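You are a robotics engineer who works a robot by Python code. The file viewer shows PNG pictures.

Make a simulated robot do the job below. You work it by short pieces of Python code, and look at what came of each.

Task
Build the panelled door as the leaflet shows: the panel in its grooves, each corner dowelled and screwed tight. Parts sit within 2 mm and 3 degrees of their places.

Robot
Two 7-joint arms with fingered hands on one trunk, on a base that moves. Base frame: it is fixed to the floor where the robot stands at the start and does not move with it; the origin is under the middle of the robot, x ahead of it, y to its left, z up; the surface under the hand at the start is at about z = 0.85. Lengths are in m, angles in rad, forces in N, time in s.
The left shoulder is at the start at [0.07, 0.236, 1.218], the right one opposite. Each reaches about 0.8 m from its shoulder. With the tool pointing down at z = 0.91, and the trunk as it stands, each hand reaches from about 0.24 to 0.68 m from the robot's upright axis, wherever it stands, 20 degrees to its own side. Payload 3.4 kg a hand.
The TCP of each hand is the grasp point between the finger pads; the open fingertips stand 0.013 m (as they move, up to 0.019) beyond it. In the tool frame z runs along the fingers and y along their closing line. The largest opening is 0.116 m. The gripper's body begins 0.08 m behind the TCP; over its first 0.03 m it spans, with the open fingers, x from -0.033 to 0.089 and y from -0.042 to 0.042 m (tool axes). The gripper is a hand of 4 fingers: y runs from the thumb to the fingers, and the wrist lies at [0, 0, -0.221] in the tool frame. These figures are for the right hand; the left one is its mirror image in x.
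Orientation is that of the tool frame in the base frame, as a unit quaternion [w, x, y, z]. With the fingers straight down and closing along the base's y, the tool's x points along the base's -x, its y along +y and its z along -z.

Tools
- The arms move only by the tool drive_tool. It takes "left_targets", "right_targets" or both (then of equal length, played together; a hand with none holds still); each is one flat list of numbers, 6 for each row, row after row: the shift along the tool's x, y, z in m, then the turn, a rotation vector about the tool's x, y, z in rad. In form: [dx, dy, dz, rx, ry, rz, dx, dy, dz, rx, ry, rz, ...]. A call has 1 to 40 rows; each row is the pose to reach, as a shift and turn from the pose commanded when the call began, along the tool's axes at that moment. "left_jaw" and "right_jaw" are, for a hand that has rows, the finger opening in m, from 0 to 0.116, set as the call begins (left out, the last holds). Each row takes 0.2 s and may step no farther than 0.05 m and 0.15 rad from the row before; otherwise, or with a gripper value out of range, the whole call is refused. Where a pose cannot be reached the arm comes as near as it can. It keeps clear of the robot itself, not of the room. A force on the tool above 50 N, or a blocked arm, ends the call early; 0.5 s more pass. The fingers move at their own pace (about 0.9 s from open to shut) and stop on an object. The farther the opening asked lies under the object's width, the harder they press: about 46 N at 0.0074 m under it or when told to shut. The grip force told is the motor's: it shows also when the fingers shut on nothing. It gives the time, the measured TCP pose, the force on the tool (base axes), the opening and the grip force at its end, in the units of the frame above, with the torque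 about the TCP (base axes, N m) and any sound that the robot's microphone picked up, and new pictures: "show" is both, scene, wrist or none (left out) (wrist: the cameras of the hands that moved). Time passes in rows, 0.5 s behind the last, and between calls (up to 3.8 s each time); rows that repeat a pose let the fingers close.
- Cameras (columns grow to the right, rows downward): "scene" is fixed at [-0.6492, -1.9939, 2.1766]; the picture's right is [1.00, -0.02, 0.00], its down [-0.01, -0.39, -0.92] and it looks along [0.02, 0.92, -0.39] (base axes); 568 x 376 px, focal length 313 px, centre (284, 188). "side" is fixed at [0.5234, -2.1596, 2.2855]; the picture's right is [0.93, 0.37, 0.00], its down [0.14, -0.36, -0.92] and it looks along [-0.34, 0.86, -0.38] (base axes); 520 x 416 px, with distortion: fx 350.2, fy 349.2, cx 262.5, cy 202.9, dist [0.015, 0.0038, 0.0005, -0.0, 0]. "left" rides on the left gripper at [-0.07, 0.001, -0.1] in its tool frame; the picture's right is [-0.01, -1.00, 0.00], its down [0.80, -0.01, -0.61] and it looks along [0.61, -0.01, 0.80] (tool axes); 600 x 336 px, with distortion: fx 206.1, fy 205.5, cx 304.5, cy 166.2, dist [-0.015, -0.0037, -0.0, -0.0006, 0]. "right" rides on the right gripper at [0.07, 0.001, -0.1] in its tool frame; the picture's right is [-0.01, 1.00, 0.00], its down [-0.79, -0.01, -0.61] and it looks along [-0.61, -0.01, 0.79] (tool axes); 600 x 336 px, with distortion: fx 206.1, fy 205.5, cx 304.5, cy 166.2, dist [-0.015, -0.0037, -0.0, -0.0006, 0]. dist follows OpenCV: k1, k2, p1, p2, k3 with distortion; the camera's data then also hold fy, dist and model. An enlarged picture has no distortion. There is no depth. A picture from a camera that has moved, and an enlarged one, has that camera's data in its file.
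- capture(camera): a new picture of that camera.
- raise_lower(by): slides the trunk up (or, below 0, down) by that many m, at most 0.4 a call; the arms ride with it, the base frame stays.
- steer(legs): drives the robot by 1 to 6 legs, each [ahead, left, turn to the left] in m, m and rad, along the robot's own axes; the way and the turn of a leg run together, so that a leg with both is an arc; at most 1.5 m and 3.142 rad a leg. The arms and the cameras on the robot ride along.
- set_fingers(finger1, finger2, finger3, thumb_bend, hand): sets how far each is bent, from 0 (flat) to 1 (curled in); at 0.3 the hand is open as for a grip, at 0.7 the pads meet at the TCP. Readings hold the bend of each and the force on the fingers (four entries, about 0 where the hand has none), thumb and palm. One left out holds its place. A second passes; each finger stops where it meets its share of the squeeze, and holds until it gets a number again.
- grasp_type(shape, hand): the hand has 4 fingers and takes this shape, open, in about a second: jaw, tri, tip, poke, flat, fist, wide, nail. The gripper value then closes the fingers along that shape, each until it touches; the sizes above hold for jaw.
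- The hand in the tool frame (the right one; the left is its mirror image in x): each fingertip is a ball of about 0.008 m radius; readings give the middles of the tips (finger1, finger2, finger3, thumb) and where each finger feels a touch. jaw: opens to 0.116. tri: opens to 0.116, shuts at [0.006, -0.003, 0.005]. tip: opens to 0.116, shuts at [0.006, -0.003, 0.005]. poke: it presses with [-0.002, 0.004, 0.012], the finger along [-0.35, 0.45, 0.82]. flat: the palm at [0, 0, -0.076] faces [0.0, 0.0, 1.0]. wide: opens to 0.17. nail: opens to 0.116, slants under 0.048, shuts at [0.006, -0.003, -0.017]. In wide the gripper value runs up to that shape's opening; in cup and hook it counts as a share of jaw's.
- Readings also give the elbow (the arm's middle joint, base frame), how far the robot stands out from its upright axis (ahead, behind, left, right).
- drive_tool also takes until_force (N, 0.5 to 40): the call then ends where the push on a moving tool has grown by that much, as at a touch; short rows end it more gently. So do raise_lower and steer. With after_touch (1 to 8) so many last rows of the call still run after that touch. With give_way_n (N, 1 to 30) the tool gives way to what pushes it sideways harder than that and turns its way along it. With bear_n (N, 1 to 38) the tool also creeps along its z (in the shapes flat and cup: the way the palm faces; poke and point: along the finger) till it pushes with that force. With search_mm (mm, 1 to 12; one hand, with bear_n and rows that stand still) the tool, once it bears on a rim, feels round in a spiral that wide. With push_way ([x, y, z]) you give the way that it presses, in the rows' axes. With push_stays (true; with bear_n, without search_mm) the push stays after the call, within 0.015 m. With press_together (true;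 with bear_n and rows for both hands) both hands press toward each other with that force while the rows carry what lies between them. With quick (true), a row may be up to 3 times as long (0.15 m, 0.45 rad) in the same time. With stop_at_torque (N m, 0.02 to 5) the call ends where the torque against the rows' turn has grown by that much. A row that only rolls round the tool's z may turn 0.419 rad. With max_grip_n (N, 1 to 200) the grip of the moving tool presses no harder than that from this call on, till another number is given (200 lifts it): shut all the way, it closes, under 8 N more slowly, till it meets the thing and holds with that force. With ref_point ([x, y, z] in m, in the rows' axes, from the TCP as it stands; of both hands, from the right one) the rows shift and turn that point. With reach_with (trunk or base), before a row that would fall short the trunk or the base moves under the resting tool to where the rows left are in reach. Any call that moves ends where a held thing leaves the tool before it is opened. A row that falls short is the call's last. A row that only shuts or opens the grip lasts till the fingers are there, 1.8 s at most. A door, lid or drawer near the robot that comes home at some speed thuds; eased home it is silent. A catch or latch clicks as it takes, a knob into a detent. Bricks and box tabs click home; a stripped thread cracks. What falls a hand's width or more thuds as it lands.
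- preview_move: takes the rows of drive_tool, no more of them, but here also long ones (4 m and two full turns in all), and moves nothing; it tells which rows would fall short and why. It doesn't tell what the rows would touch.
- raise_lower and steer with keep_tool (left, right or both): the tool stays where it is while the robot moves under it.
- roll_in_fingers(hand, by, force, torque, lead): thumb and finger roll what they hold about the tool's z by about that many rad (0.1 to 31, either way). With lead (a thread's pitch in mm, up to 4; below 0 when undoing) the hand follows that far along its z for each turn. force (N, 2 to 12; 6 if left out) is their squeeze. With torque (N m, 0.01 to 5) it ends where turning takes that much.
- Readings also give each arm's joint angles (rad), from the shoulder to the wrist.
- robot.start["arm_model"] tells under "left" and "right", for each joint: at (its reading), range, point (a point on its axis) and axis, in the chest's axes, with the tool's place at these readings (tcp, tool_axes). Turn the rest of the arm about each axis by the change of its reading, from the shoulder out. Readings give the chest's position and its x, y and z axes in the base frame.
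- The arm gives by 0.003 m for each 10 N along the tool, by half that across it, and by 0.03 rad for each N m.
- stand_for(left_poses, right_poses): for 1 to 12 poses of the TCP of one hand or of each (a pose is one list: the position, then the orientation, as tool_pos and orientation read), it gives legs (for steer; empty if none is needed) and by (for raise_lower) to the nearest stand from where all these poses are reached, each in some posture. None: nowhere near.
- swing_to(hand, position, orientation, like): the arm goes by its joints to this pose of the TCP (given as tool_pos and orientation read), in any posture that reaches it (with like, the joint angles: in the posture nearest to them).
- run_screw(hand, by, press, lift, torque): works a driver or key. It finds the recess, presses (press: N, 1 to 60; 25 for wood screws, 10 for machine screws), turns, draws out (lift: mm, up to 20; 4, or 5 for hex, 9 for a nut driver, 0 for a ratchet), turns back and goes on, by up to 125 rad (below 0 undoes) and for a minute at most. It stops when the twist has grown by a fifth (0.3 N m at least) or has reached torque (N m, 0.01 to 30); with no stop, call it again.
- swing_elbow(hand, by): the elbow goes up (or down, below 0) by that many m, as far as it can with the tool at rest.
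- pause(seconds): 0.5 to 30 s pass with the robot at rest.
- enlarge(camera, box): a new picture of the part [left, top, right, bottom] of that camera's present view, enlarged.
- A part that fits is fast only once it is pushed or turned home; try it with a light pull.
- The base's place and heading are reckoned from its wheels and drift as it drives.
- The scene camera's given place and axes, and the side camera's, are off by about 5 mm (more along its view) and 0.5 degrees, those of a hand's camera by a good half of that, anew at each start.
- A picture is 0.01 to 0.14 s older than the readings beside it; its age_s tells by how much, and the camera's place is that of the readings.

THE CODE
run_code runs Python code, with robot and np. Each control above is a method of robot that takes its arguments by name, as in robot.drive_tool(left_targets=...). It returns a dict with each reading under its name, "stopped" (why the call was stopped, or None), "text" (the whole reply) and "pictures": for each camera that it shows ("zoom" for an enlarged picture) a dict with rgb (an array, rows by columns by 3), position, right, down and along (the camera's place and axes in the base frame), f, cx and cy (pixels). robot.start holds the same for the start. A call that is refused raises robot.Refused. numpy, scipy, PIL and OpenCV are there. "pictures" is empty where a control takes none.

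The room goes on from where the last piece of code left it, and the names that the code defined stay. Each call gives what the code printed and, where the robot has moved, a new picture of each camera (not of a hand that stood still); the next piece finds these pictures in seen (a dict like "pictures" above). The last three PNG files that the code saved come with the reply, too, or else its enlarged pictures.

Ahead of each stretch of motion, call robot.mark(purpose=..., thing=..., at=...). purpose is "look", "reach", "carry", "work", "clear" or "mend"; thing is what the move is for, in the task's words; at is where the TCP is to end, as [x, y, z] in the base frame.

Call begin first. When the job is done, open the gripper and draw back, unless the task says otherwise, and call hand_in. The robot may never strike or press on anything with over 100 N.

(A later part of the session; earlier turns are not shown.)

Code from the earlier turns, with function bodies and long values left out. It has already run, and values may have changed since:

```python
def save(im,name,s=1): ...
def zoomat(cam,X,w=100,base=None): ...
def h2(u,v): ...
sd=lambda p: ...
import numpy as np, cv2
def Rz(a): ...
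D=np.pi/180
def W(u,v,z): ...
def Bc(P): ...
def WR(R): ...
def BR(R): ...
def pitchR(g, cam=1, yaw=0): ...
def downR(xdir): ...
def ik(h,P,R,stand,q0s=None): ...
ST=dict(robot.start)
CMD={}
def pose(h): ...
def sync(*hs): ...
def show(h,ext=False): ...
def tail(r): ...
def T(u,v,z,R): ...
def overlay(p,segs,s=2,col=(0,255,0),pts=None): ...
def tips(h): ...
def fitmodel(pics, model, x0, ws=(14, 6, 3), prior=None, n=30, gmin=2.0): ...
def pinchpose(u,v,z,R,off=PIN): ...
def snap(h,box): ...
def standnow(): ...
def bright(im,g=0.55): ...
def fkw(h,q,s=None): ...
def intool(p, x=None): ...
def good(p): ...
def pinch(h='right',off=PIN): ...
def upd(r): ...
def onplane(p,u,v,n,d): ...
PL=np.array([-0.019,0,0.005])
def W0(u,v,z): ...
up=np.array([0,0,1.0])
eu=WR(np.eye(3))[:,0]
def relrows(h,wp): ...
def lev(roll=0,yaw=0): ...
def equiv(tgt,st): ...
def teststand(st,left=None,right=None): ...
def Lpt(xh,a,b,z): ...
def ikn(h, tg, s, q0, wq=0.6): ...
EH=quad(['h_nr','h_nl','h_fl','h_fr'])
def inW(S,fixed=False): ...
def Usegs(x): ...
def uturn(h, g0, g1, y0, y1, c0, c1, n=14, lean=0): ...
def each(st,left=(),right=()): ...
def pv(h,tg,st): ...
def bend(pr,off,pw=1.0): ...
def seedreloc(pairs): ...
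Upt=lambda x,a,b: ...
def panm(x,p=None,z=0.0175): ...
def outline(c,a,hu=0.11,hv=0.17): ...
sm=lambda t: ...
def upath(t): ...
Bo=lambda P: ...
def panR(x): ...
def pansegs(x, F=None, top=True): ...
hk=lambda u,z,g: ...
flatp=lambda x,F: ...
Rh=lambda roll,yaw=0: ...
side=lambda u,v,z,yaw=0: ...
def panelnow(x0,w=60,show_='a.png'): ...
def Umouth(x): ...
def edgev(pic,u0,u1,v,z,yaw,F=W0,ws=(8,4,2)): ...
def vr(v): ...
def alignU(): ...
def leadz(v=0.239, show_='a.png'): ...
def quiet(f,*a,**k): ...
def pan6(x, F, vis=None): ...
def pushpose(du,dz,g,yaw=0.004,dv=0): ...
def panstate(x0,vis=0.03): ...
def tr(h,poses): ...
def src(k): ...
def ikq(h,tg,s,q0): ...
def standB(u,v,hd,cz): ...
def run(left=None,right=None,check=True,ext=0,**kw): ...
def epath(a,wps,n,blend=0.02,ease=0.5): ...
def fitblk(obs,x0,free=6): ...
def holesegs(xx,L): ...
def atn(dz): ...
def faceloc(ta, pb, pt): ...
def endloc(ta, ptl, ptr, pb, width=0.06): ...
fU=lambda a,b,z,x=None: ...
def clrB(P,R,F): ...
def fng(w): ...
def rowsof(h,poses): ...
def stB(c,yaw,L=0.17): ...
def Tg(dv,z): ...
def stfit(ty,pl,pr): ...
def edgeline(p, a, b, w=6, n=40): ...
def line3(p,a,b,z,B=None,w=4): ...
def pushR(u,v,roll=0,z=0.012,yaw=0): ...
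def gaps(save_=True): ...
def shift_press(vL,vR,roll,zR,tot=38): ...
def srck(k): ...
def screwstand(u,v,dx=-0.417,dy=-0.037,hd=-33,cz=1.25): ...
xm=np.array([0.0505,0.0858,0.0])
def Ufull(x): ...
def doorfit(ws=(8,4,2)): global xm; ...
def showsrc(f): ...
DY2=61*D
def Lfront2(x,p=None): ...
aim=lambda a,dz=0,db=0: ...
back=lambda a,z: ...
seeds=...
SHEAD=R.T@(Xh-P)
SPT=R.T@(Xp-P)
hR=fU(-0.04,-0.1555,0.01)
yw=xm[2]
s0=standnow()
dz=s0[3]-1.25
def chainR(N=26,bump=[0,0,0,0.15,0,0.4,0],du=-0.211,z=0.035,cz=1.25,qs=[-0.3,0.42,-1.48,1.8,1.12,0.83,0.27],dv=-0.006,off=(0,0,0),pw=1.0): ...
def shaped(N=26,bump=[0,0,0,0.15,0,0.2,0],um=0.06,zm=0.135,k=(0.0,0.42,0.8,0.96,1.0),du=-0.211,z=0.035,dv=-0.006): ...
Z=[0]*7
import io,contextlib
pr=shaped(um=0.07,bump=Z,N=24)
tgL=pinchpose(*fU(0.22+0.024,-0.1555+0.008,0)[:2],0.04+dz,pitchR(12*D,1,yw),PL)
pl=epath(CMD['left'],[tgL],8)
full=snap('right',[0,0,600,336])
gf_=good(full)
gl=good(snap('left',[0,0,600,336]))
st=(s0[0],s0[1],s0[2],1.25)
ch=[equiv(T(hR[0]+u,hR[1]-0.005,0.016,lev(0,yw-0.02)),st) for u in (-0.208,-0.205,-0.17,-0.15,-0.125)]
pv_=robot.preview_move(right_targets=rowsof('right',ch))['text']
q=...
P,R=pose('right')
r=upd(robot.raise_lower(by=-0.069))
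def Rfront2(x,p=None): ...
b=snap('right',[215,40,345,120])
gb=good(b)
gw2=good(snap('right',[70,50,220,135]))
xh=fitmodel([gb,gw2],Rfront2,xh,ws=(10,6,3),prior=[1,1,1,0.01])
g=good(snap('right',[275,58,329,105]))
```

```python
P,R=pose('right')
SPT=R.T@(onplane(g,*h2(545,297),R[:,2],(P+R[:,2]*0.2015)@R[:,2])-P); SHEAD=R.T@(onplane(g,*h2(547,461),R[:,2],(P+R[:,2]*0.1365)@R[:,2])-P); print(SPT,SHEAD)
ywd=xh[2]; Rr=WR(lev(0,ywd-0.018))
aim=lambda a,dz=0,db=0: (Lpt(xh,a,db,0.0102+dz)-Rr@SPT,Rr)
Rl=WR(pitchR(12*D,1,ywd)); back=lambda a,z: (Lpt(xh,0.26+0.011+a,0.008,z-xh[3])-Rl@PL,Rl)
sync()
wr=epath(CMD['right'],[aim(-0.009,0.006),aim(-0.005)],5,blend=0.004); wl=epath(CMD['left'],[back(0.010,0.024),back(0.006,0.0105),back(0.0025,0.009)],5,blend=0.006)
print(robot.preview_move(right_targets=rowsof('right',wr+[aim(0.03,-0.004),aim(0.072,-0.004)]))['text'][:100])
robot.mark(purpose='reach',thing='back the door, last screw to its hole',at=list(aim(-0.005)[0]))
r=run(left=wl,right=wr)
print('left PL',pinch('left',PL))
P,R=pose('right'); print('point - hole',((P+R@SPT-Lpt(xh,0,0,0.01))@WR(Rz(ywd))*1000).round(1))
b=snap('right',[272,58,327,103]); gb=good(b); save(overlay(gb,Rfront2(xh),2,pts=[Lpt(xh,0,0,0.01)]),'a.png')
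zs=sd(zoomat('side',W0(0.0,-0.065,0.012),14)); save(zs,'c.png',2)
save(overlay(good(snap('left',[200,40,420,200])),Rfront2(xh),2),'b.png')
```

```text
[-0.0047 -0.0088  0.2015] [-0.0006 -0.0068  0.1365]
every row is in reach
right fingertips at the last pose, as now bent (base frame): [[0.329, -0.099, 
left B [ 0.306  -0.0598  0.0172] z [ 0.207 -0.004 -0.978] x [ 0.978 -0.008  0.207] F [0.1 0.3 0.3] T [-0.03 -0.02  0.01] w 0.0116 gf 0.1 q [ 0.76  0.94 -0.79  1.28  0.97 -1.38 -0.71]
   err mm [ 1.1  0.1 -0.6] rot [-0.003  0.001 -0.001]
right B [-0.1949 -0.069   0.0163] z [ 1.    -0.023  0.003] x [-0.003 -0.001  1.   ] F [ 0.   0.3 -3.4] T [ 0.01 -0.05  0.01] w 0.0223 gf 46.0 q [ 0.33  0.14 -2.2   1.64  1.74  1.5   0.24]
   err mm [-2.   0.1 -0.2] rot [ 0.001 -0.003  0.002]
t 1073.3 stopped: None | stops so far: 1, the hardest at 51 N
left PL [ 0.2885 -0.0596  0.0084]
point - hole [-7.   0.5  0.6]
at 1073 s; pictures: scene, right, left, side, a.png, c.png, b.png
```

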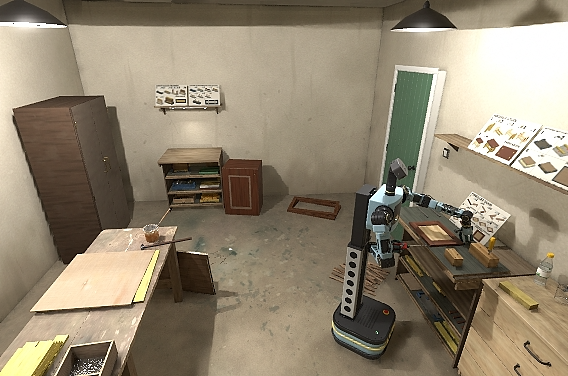

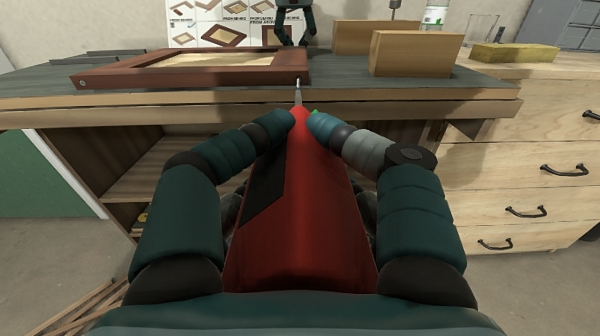

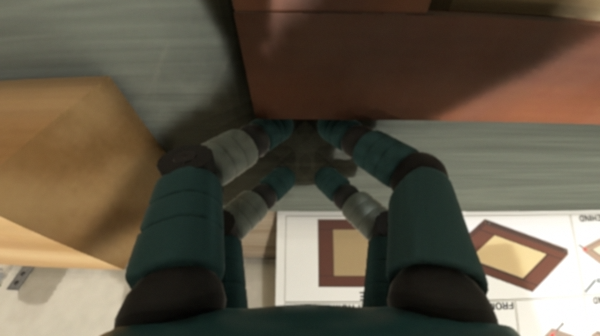

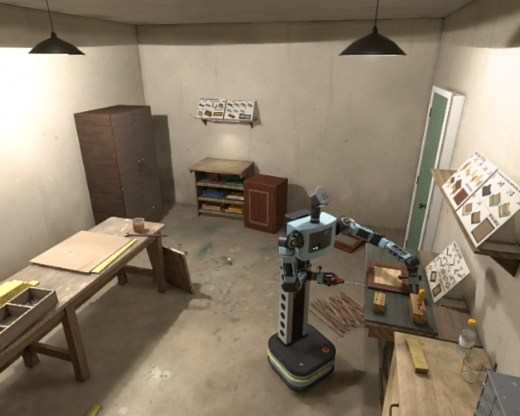

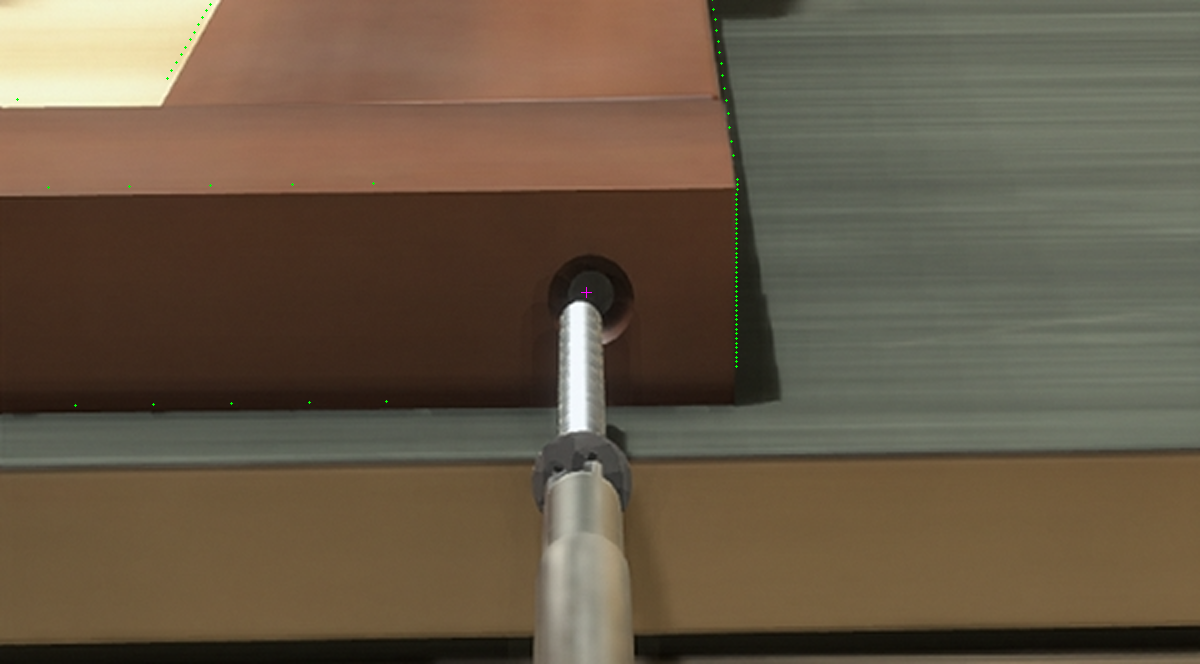

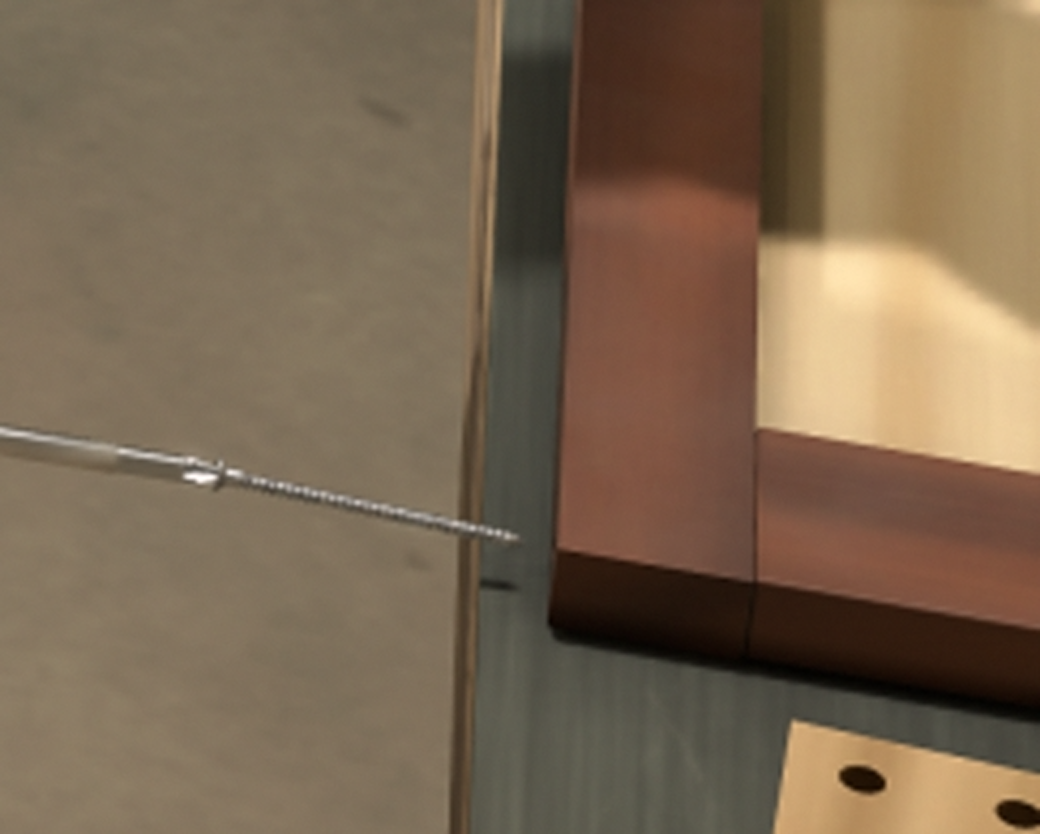

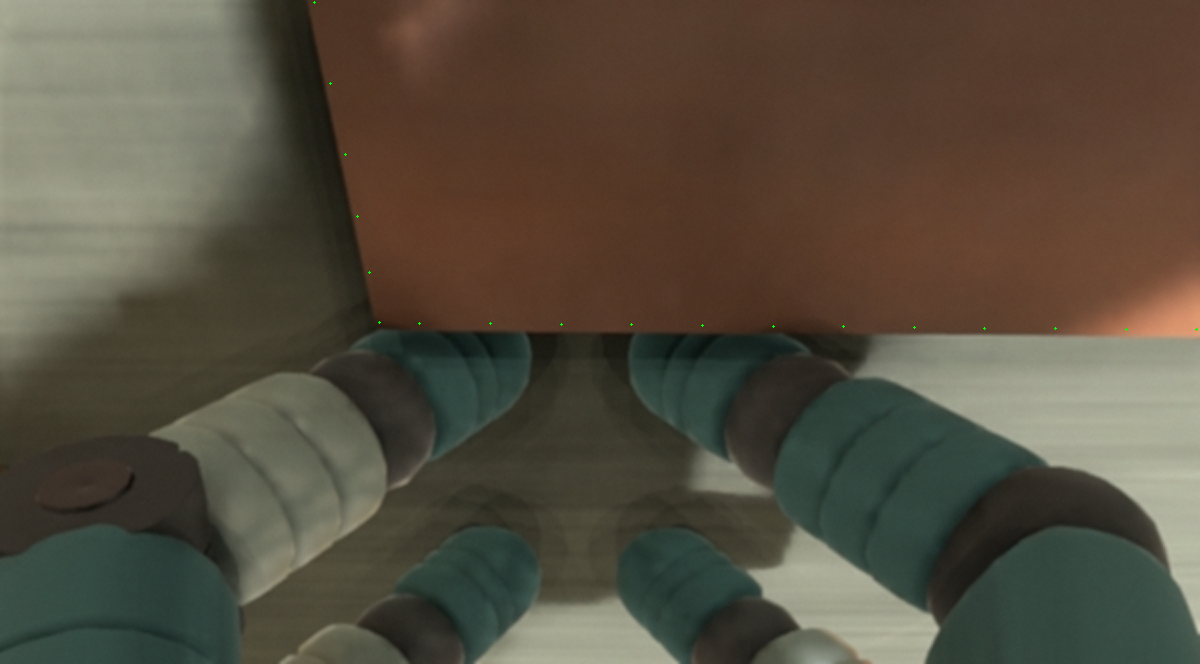

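```python
n_=WR(Rz(ywd))[:,0]
Hp=onplane(gb,*h2(591,299),n_,Lpt(xh,0,0,0)@n_)
X1=onplane(gb,*h2(580,308),R[:,2],(P+R[:,2]*0.2015)@R[:,2]); d1=(X1-Hp)@WR(Rz(ywd)); print('point',(d1*1000).round(1))
X2=onplane(gb,*h2(582,478),R[:,2],(P+R[:,2]*0.1365)@R[:,2]); d2=(X2-Hp)@WR(Rz(ywd)); print('head',(d2*1000).round(1))
assert abs(d1[1])<0.002 and abs(d1[2])<0.002
robot.mark(purpose='work',thing='feed the last screw into its hole',at=list(pose('right')[0]+0.036*eu))
sync()
cw=np.cos(ywd); sw=np.sin(ywd)
F=[(0.004,0),(0.008,0),(0.012,0.13),(0.016,0.37),(0.021,0.6),(0.026,0.8),(0.031,0.93),(0.0365,1)]
rowsR=relrows('right',[(a*cw,a*sw-(d1[1]*(1-k)+d2[1]*k),-(d1[2]*(1-k)+d2[2]*k)) for a,k in F])
rowsL=relrows('left',[(-0.0025*min(1,(i+1)/3),0,-0.0035*min(1,(i+1)/3)) for i in range(len(F))])
r=upd(robot.drive_tool(right_targets=rowsR,left_targets=rowsL,until_force=9)); sync(); show('right',1); show('left',1); print(r['stopped'],tail(r))
b=snap('right',[272,58,327,103]); gb=good(b); save(overlay(gb,Rfront2(xh),2,pts=[Hp]),'a.png')
zs=sd(zoomat('side',W0(0.0,-0.065,0.012),14)); save(zs,'b.png',2)
```

```text
point [-7.   1.   0.9]
head [-72.    0.1   4.9]
right B [-0.1785 -0.0699  0.0127] z [ 1.    -0.022  0.003] x [-0.003 -0.003  1.   ] F [ 0.8 -0.2 -3.5] T [-0.01 -0.01 -0.03] w 0.0223 gf 45.8 q [ 0.34  0.13 -2.17  1.61  1.76  1.47  0.25]
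   tips [[0.0193, 0.0087, 0.0029], [-0.0182, 0.0186, 0.0034], [-0.0195, -0.0233, 0.0027], [0.0209, -0.0117, 0.001]] bend [0.7, 0.63, 0.6, 0.65] ff [56.4, 59.6, 56.7, 0.0, 57.4, 0.3]
left B [ 0.3044 -0.0604  0.0169] z [ 0.207 -0.005 -0.978] x [ 0.978 -0.01   0.207] F [ 0.8 -0.4  0.2] T [ 0.03 -0.    0.  ] w 0.0121 gf 0.0 q [ 0.76  0.94 -0.79  1.28  0.97 -1.38 -0.71]
   tips [[-0.0183, 0.0135, 0.0043], [0.0188, 0.014, 0.005], [0.0191, -0.0146, 0.0055], [-0.019, -0.0142, 0.0037]] bend [0.66, 0.66, 0.66, 0.65] ff [0.2, 0.0, 0.1, 0.0, 0.9, 0.0]
stopped in row 6 (left hand): the force on the tool changed by as much as was asked; the commanded pose now lies on the row's line, as far along as the tool got left joints allow a turn about the tool's z of: [2.269, -4.712] | right joints allow a turn about the tool's z of: [2.618, -3.316] | stops so far: 1, the hardest at 51 N | stopped in row 6 (left hand): the force on the tool changed by as much as was asked; the commanded pose now lies on the row's line, as far along as the tool got
at 1075 s; pictures: scene, right, side, a.png, b.png
```

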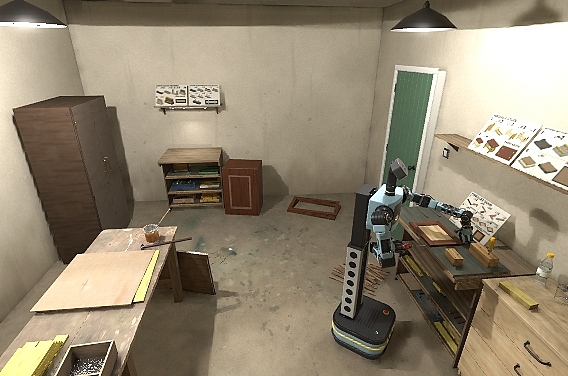

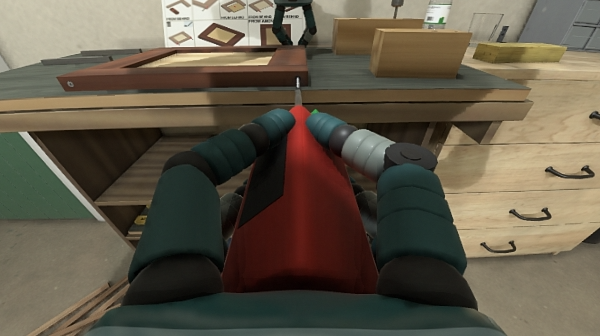

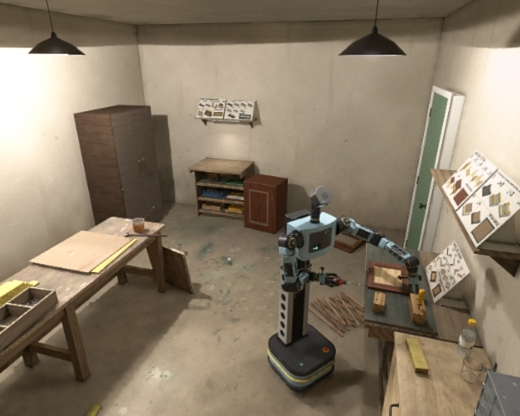

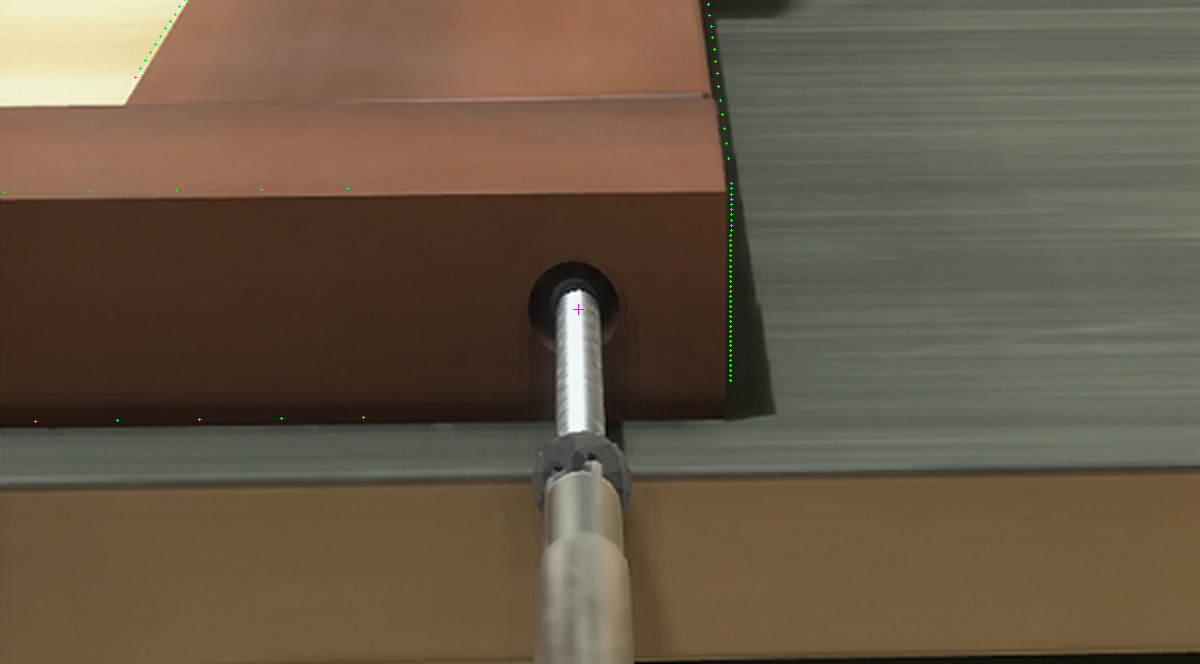

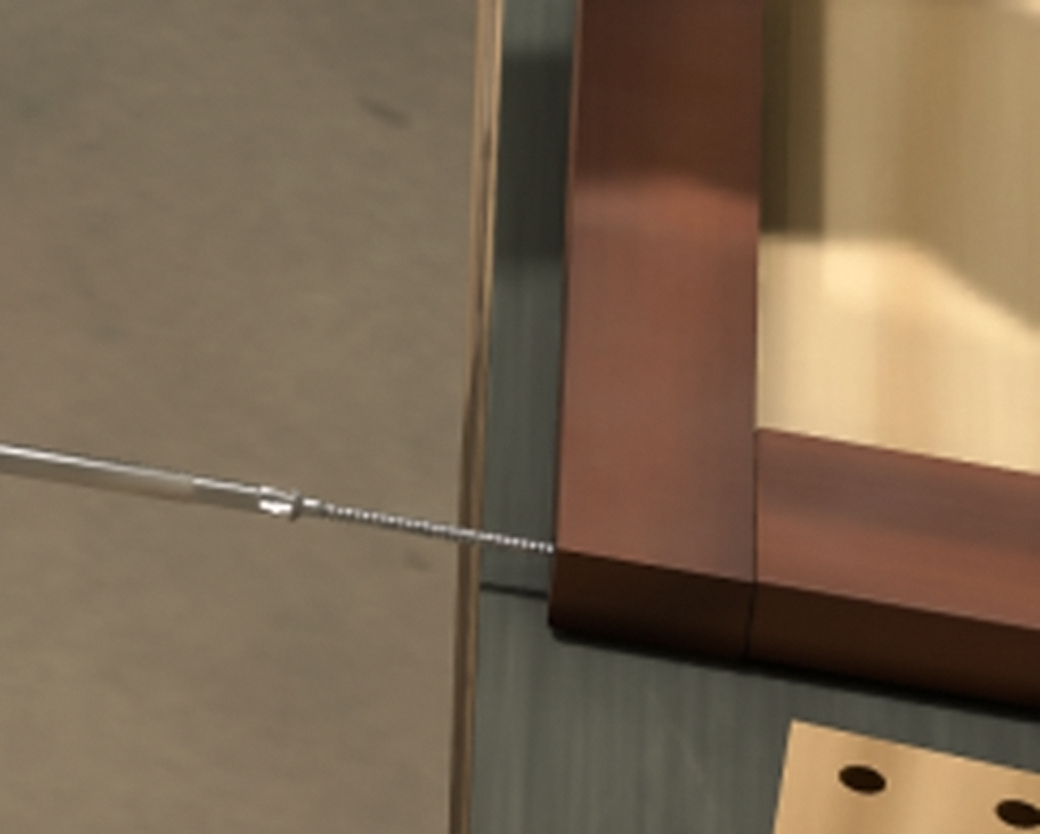

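```python
P,R=pose('right'); Hp=onplane(gb,*h2(574,309),n_,Lpt(xh,0,0,0)@n_)
X2=onplane(gb,*h2(582,478),R[:,2],(P+R[:,2]*0.1365)@R[:,2]); d2=(X2-Hp)@WR(Rz(ywd)); print('head',(d2*1000).round(1))
L=-d2[0]-0.0345; sync()
rowsR=relrows('right',[(L*k*cw,L*k*sw-d2[1]*min(1,1.5*k),-d2[2]*min(1,1.5*k)) for k in (0.25,0.5,0.75,1)])
r=upd(robot.drive_tool(right_targets=rowsR,until_force=9)); sync(); show('right',1); print(r['stopped'])
r=upd(robot.drive_tool(left_targets=relrows('left',[(-0.0012,0,-0.003),(-0.0012,0,-0.005)]))); sync(); show('left',1); print(r['stopped'])
b=snap('right',[272,58,327,103]); gb=good(b); save(overlay(gb,Rfront2(xh),2,pts=[Hp]),'a.png')
zs=sd(zoomat('side',W0(0.0,-0.065,0.012),14)); save(zs,'b.png',2)
save(overlay(good(snap('left',[200,40,420,200])),Rfront2(xh),2),'c.png')
```

```text
head [-55.7  -1.3   1.7]
right B [-0.1563 -0.0699  0.0124] z [ 1.    -0.026  0.006] x [-0.006 -0.001  1.   ] F [-0.2 -0.5 -2.5] T [-0.04 -0.02  0.02] w 0.0223 gf 45.5 q [ 0.35  0.1  -2.13  1.58  1.78  1.43  0.26]
   tips [[0.0193, 0.0087, 0.0029], [-0.0182, 0.0186, 0.0034], [-0.0195, -0.0233, 0.0027], [0.0209, -0.0117, 0.001]] bend [0.7, 0.63, 0.6, 0.65] ff [56.4, 59.5, 56.8, 0.1, 57.4, 0.4]
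None
left B [ 0.3038 -0.0609  0.0165] z [ 0.209 -0.007 -0.978] x [ 0.978 -0.008  0.209] F [ 3.3 -0.6 12.7] T [ 0.05  0.18 -0.06] w 0.0132 gf 0.0 q [ 0.76  0.94 -0.79  1.28  0.97 -1.37 -0.71]
   tips [[-0.0189, 0.0136, 0.0043], [0.0188, 0.014, 0.005], [0.0191, -0.0146, 0.0055], [-0.0181, -0.0147, 0.0043]] bend [0.66, 0.66, 0.66, 0.65] ff [5.0, 0.1, 0.0, 0.0, 7.6, 0.0]
None
at 1077 s; pictures: scene, right, side, a.png, b.png, c.png
```

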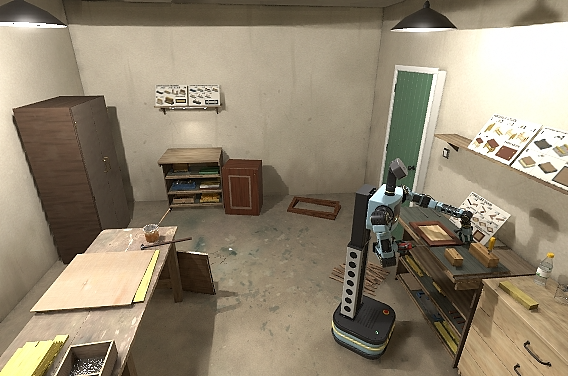

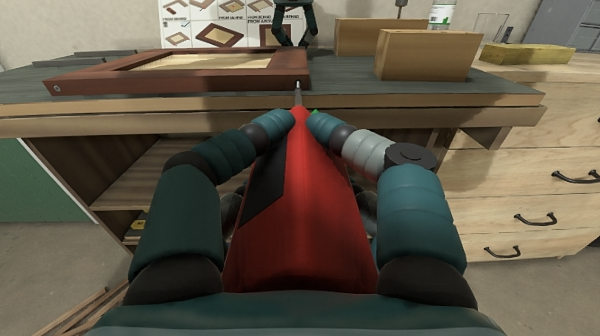

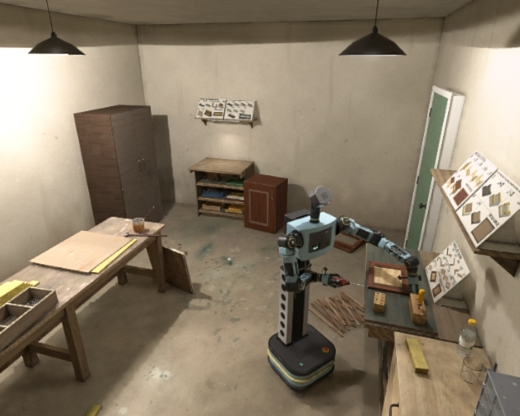

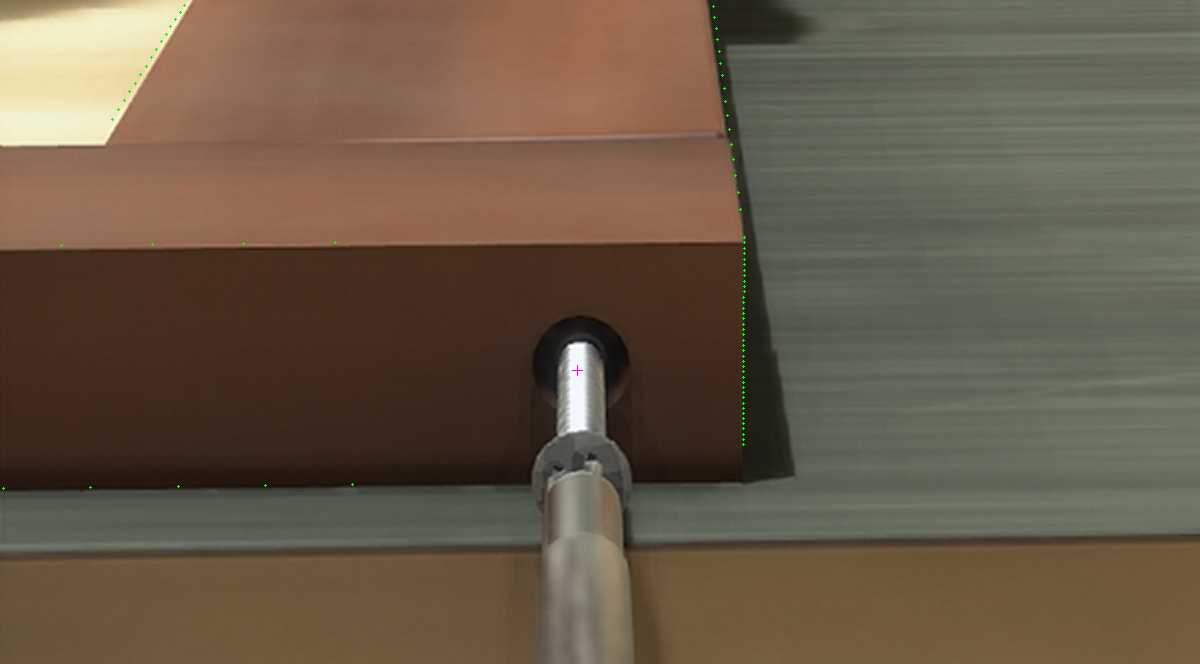

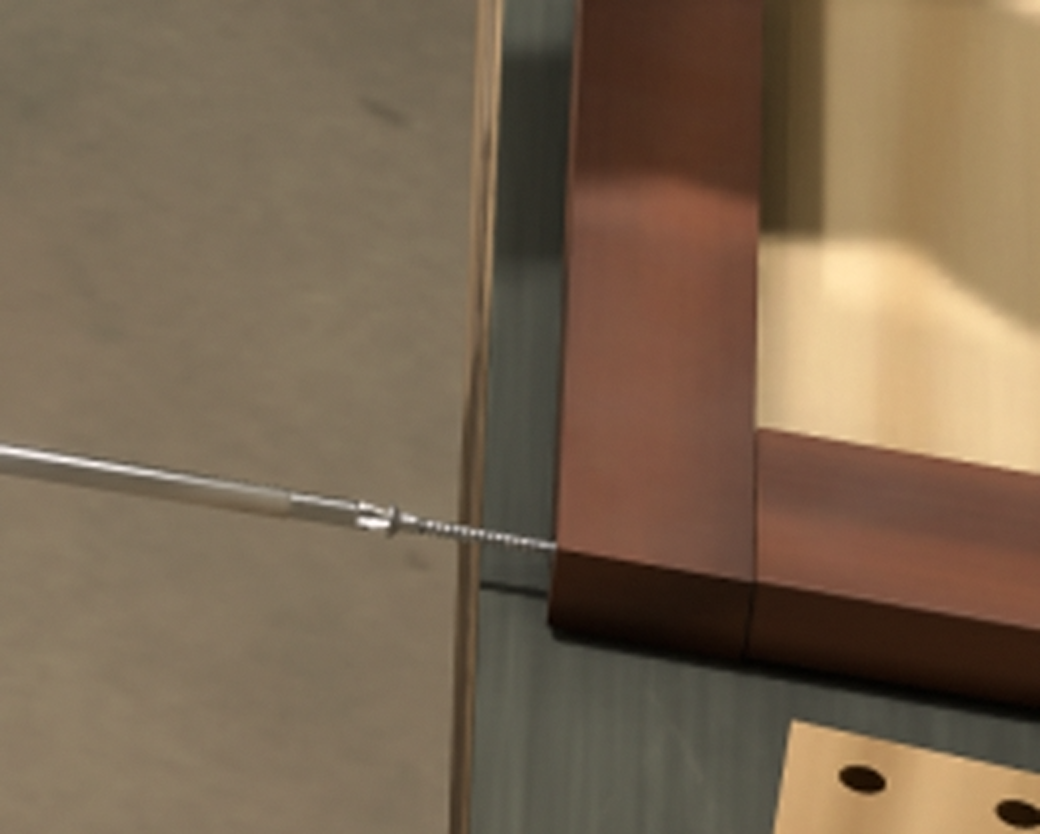

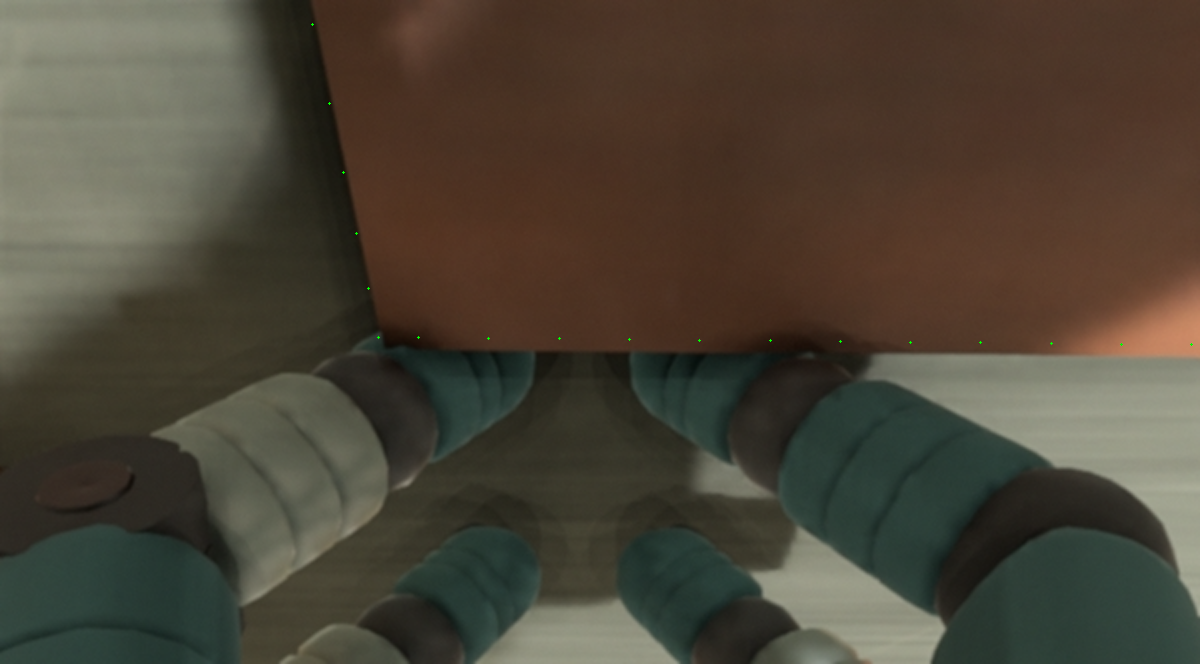

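```python
P,R=pose('right'); Hp=onplane(gb,*h2(581,364),n_,Lpt(xh,0,0,0)@n_)
X2=onplane(gb,*h2(582,478),R[:,2],(P+R[:,2]*0.1365)@R[:,2]); d2=(X2-Hp)@WR(Rz(ywd)); print('head',(d2*1000).round(1))
assert np.hypot(d2[1],d2[2])<0.0013
robot.mark(purpose='work',thing='drive the last screw',at=list(pose('right')[0]+0.034*eu))
r=upd(robot.run_screw(hand='right',by=125,press=38,lift=10)); sync(); show('right',1); show('left',1); print(tail(r))
b=snap('right',[262,58,327,103]); gb=good(b); save(bright(gb,0.8),'a.png',2)
zs=sd(zoomat('side',W0(0.03,-0.065,0.012),14)); save(zs,'b.png',2)
zs=sd(zoomat('side',W0(0.14,0.05,0.012),75)); save(zs,'c.png',2)
```

```text
head [-34.9  -0.5   0.9]
right B [-0.1176 -0.0594  0.0094] z [ 0.996 -0.079  0.031] x [-0.027  0.052  0.998] F [-4.3  0.3 -3. ] T [-0.15 -0.06  0.04] w 0.0229 gf 46.1 q [ 0.26  0.   -1.99  1.4   1.72  1.35  0.24]
   tips [[0.0193, 0.0087, 0.0029], [-0.0182, 0.0186, 0.0034], [-0.0195, -0.0233, 0.0027], [0.0209, -0.0117, 0.001]] bend [0.7, 0.63, 0.6, 0.65] ff [60.5, 62.3, 62.5, 0.1, 61.5, 0.6]
left B [ 0.3065 -0.0608  0.0166] z [ 0.207 -0.002 -0.978] x [ 0.978 -0.008  0.207] F [11.7  1.1 13.4] T [ 0.18  0.26 -0.01] w 0.0118 gf 0.0 q [ 0.77  0.93 -0.79  1.26  0.96 -1.38 -0.72]
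   tips [[-0.0189, 0.0136, 0.0043], [0.0188, 0.014, 0.005], [0.0191, -0.0146, 0.0055], [-0.0189, -0.0126, 0.0046]] bend [0.66, 0.66, 0.66, 0.66] ff [5.2, 0.1, 0.0, 0.0, 13.8, 0.0]
heard: click | stops so far: 1, the hardest at 51 N | turned: 0.0 | stopped: the twist has grown
at 1109 s; pictures: scene, right, side, a.png, b.png, c.png
```

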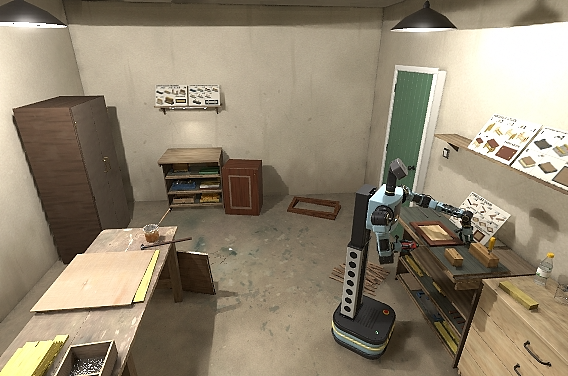

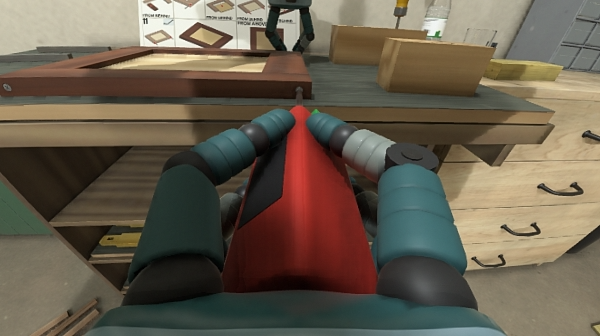

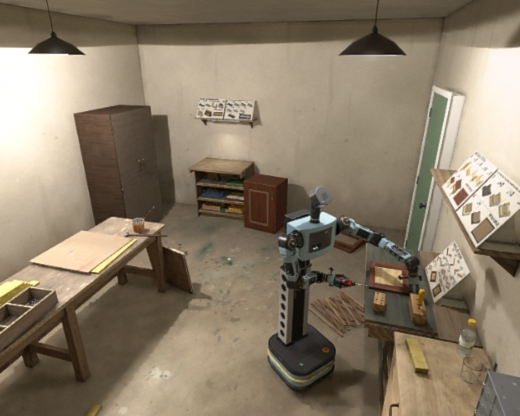

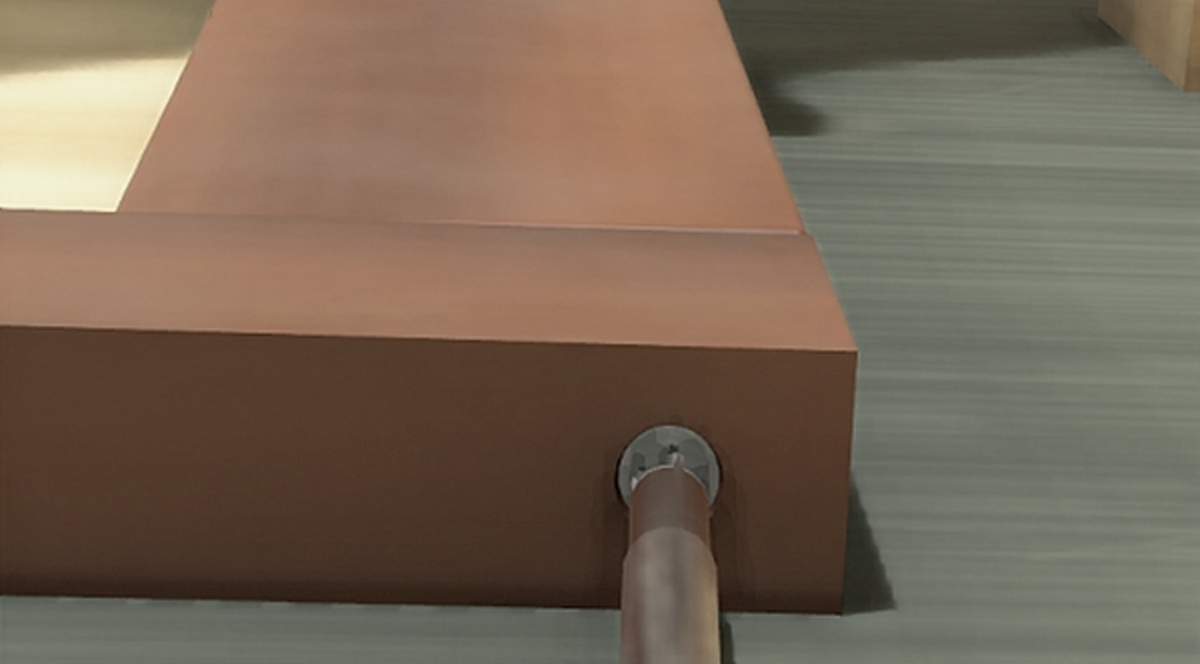

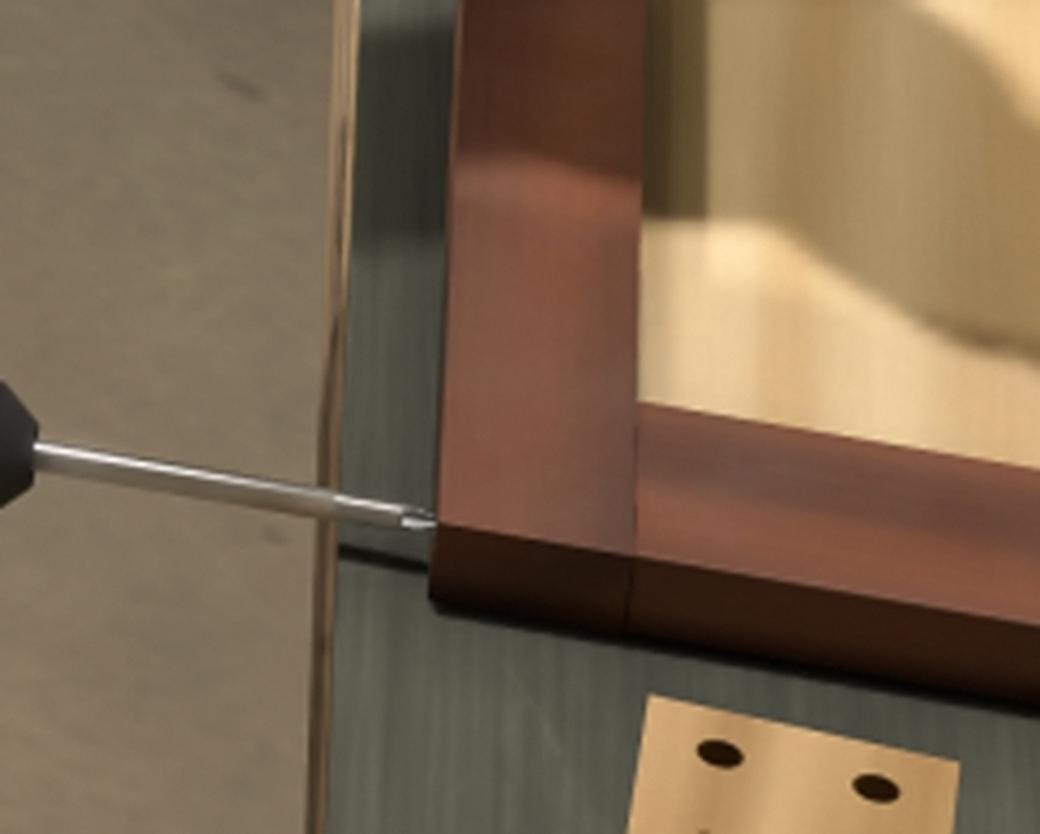

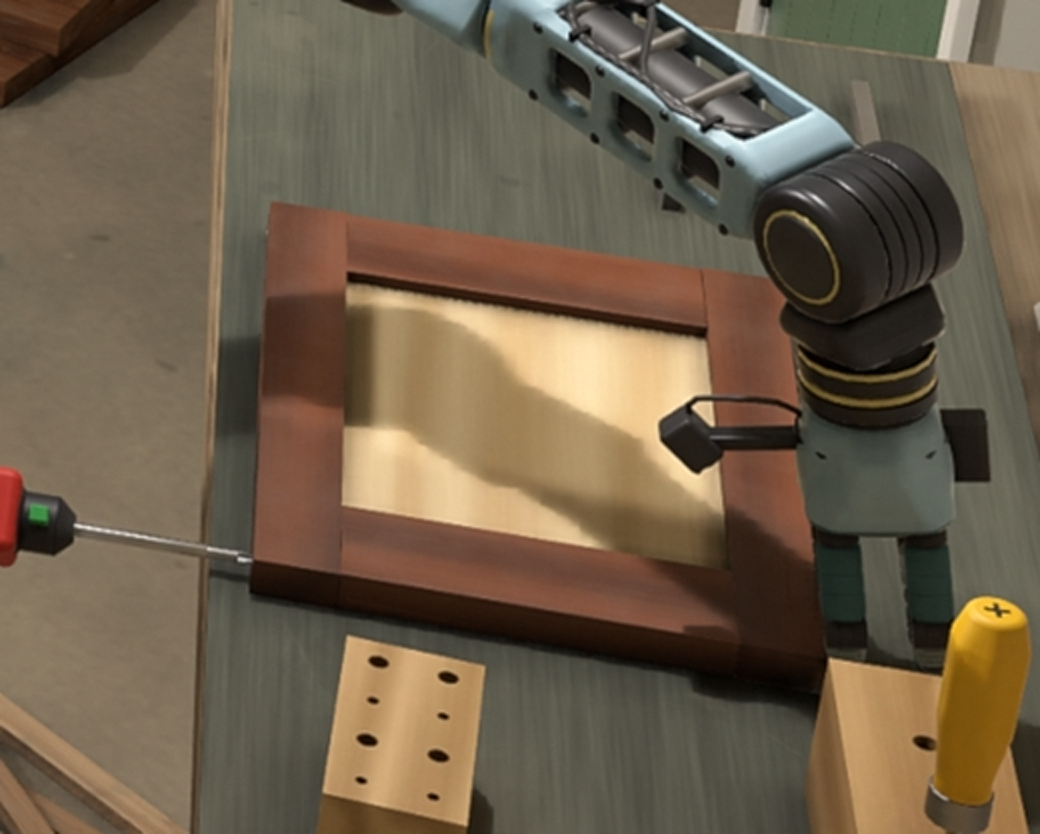

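```python
sync(); s0=standnow(); print(Bc([s0[0],s0[1],0]))
for uvh in [(-0.29,-0.02,0),(-0.29,-0.02,6),(-0.28,0.0,4),(-0.28,0.04,4),(-0.28,0.04,8),(-0.29,-0.05,8),(-0.29,-0.05,14),(-0.277,0.11,9)]:
    st=standB(*uvh,s0[3])
    o=ik('right',*T(0.303,-0.203,0.143,downR(DY2)),st,seeds)[0]; o2=ik('right',*T(0.303,-0.203,0.25,downR(DY2)),st,[o[2]])[0]
    print(uvh,np.round(st[:3],3),o[:3],o2[:2],teststand(st,right=[T(0.303,-0.203,0.143,downR(DY2)),T(0.303,-0.203,0.25,downR(DY2))]))
```

```text
[-0.4058 -0.064  -0.8715]
(-0.29, -0.02, 0) [ 0.148 -0.053  0.073] (True, 0.53, array([ 1.63,  0.46, -1.73,  1.07,  1.68, -1.48,  1.11])) (True, 0.4) ([[0.075, 0.0, 0.0]], 0.0)
(-0.29, -0.02, 6) [ 0.148 -0.053  0.178] (True, 0.53, array([ 1.64,  0.68, -1.74,  1.26,  1.66, -1.47,  1.19])) (True, 0.4) ([[0.075, 0.0, 0.0]], 0.0)
(-0.28, 0.0, 4) [ 0.157 -0.032  0.143] (True, 0.53, array([ 1.65,  0.69, -1.74,  1.28,  1.66, -1.47,  1.16])) (True, 0.41) ([[0.075, 0.0, 0.0]], 0.0)
(-0.28, 0.04, 4) [0.154 0.008 0.143] (True, 0.53, array([ 1.64,  0.77, -1.74,  1.28,  1.65, -1.48,  1.08])) (True, 0.39) ([[0.075, 0.0, 0.0]], 0.0)
(-0.28, 0.04, 8) [0.154 0.008 0.212] (True, 0.52, array([ 1.65,  0.91, -1.73,  1.39,  1.64, -1.48,  1.12])) (True, 0.38) ([[0.075, 0.0, 0.0]], 0.0)
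(-0.29, -0.05, 8) [ 0.15  -0.083  0.212] (True, 0.54, array([ 1.65,  0.67, -1.74,  1.29,  1.66, -1.47,  1.25])) (True, 0.41) ([[0.075, 0.0, 0.0]], 0.0)
(-0.29, -0.05, 14) [ 0.15  -0.083  0.317] (True, 0.53, array([ 1.65,  0.88, -1.74,  1.44,  1.64, -1.48,  1.31])) (True, 0.39) ([[0.075, 0.0, 0.0]], 0.0)
(-0.277, 0.11, 9) [0.152 0.078 0.23 ] (True, 0.51, array([ 1.64,  1.07, -1.71,  1.38,  1.62, -1.5 ,  0.96])) (True, 0.35) ([[0.075, 0.0, 0.0]], 0.0)
at 1109 s; pictures: scene, side
```

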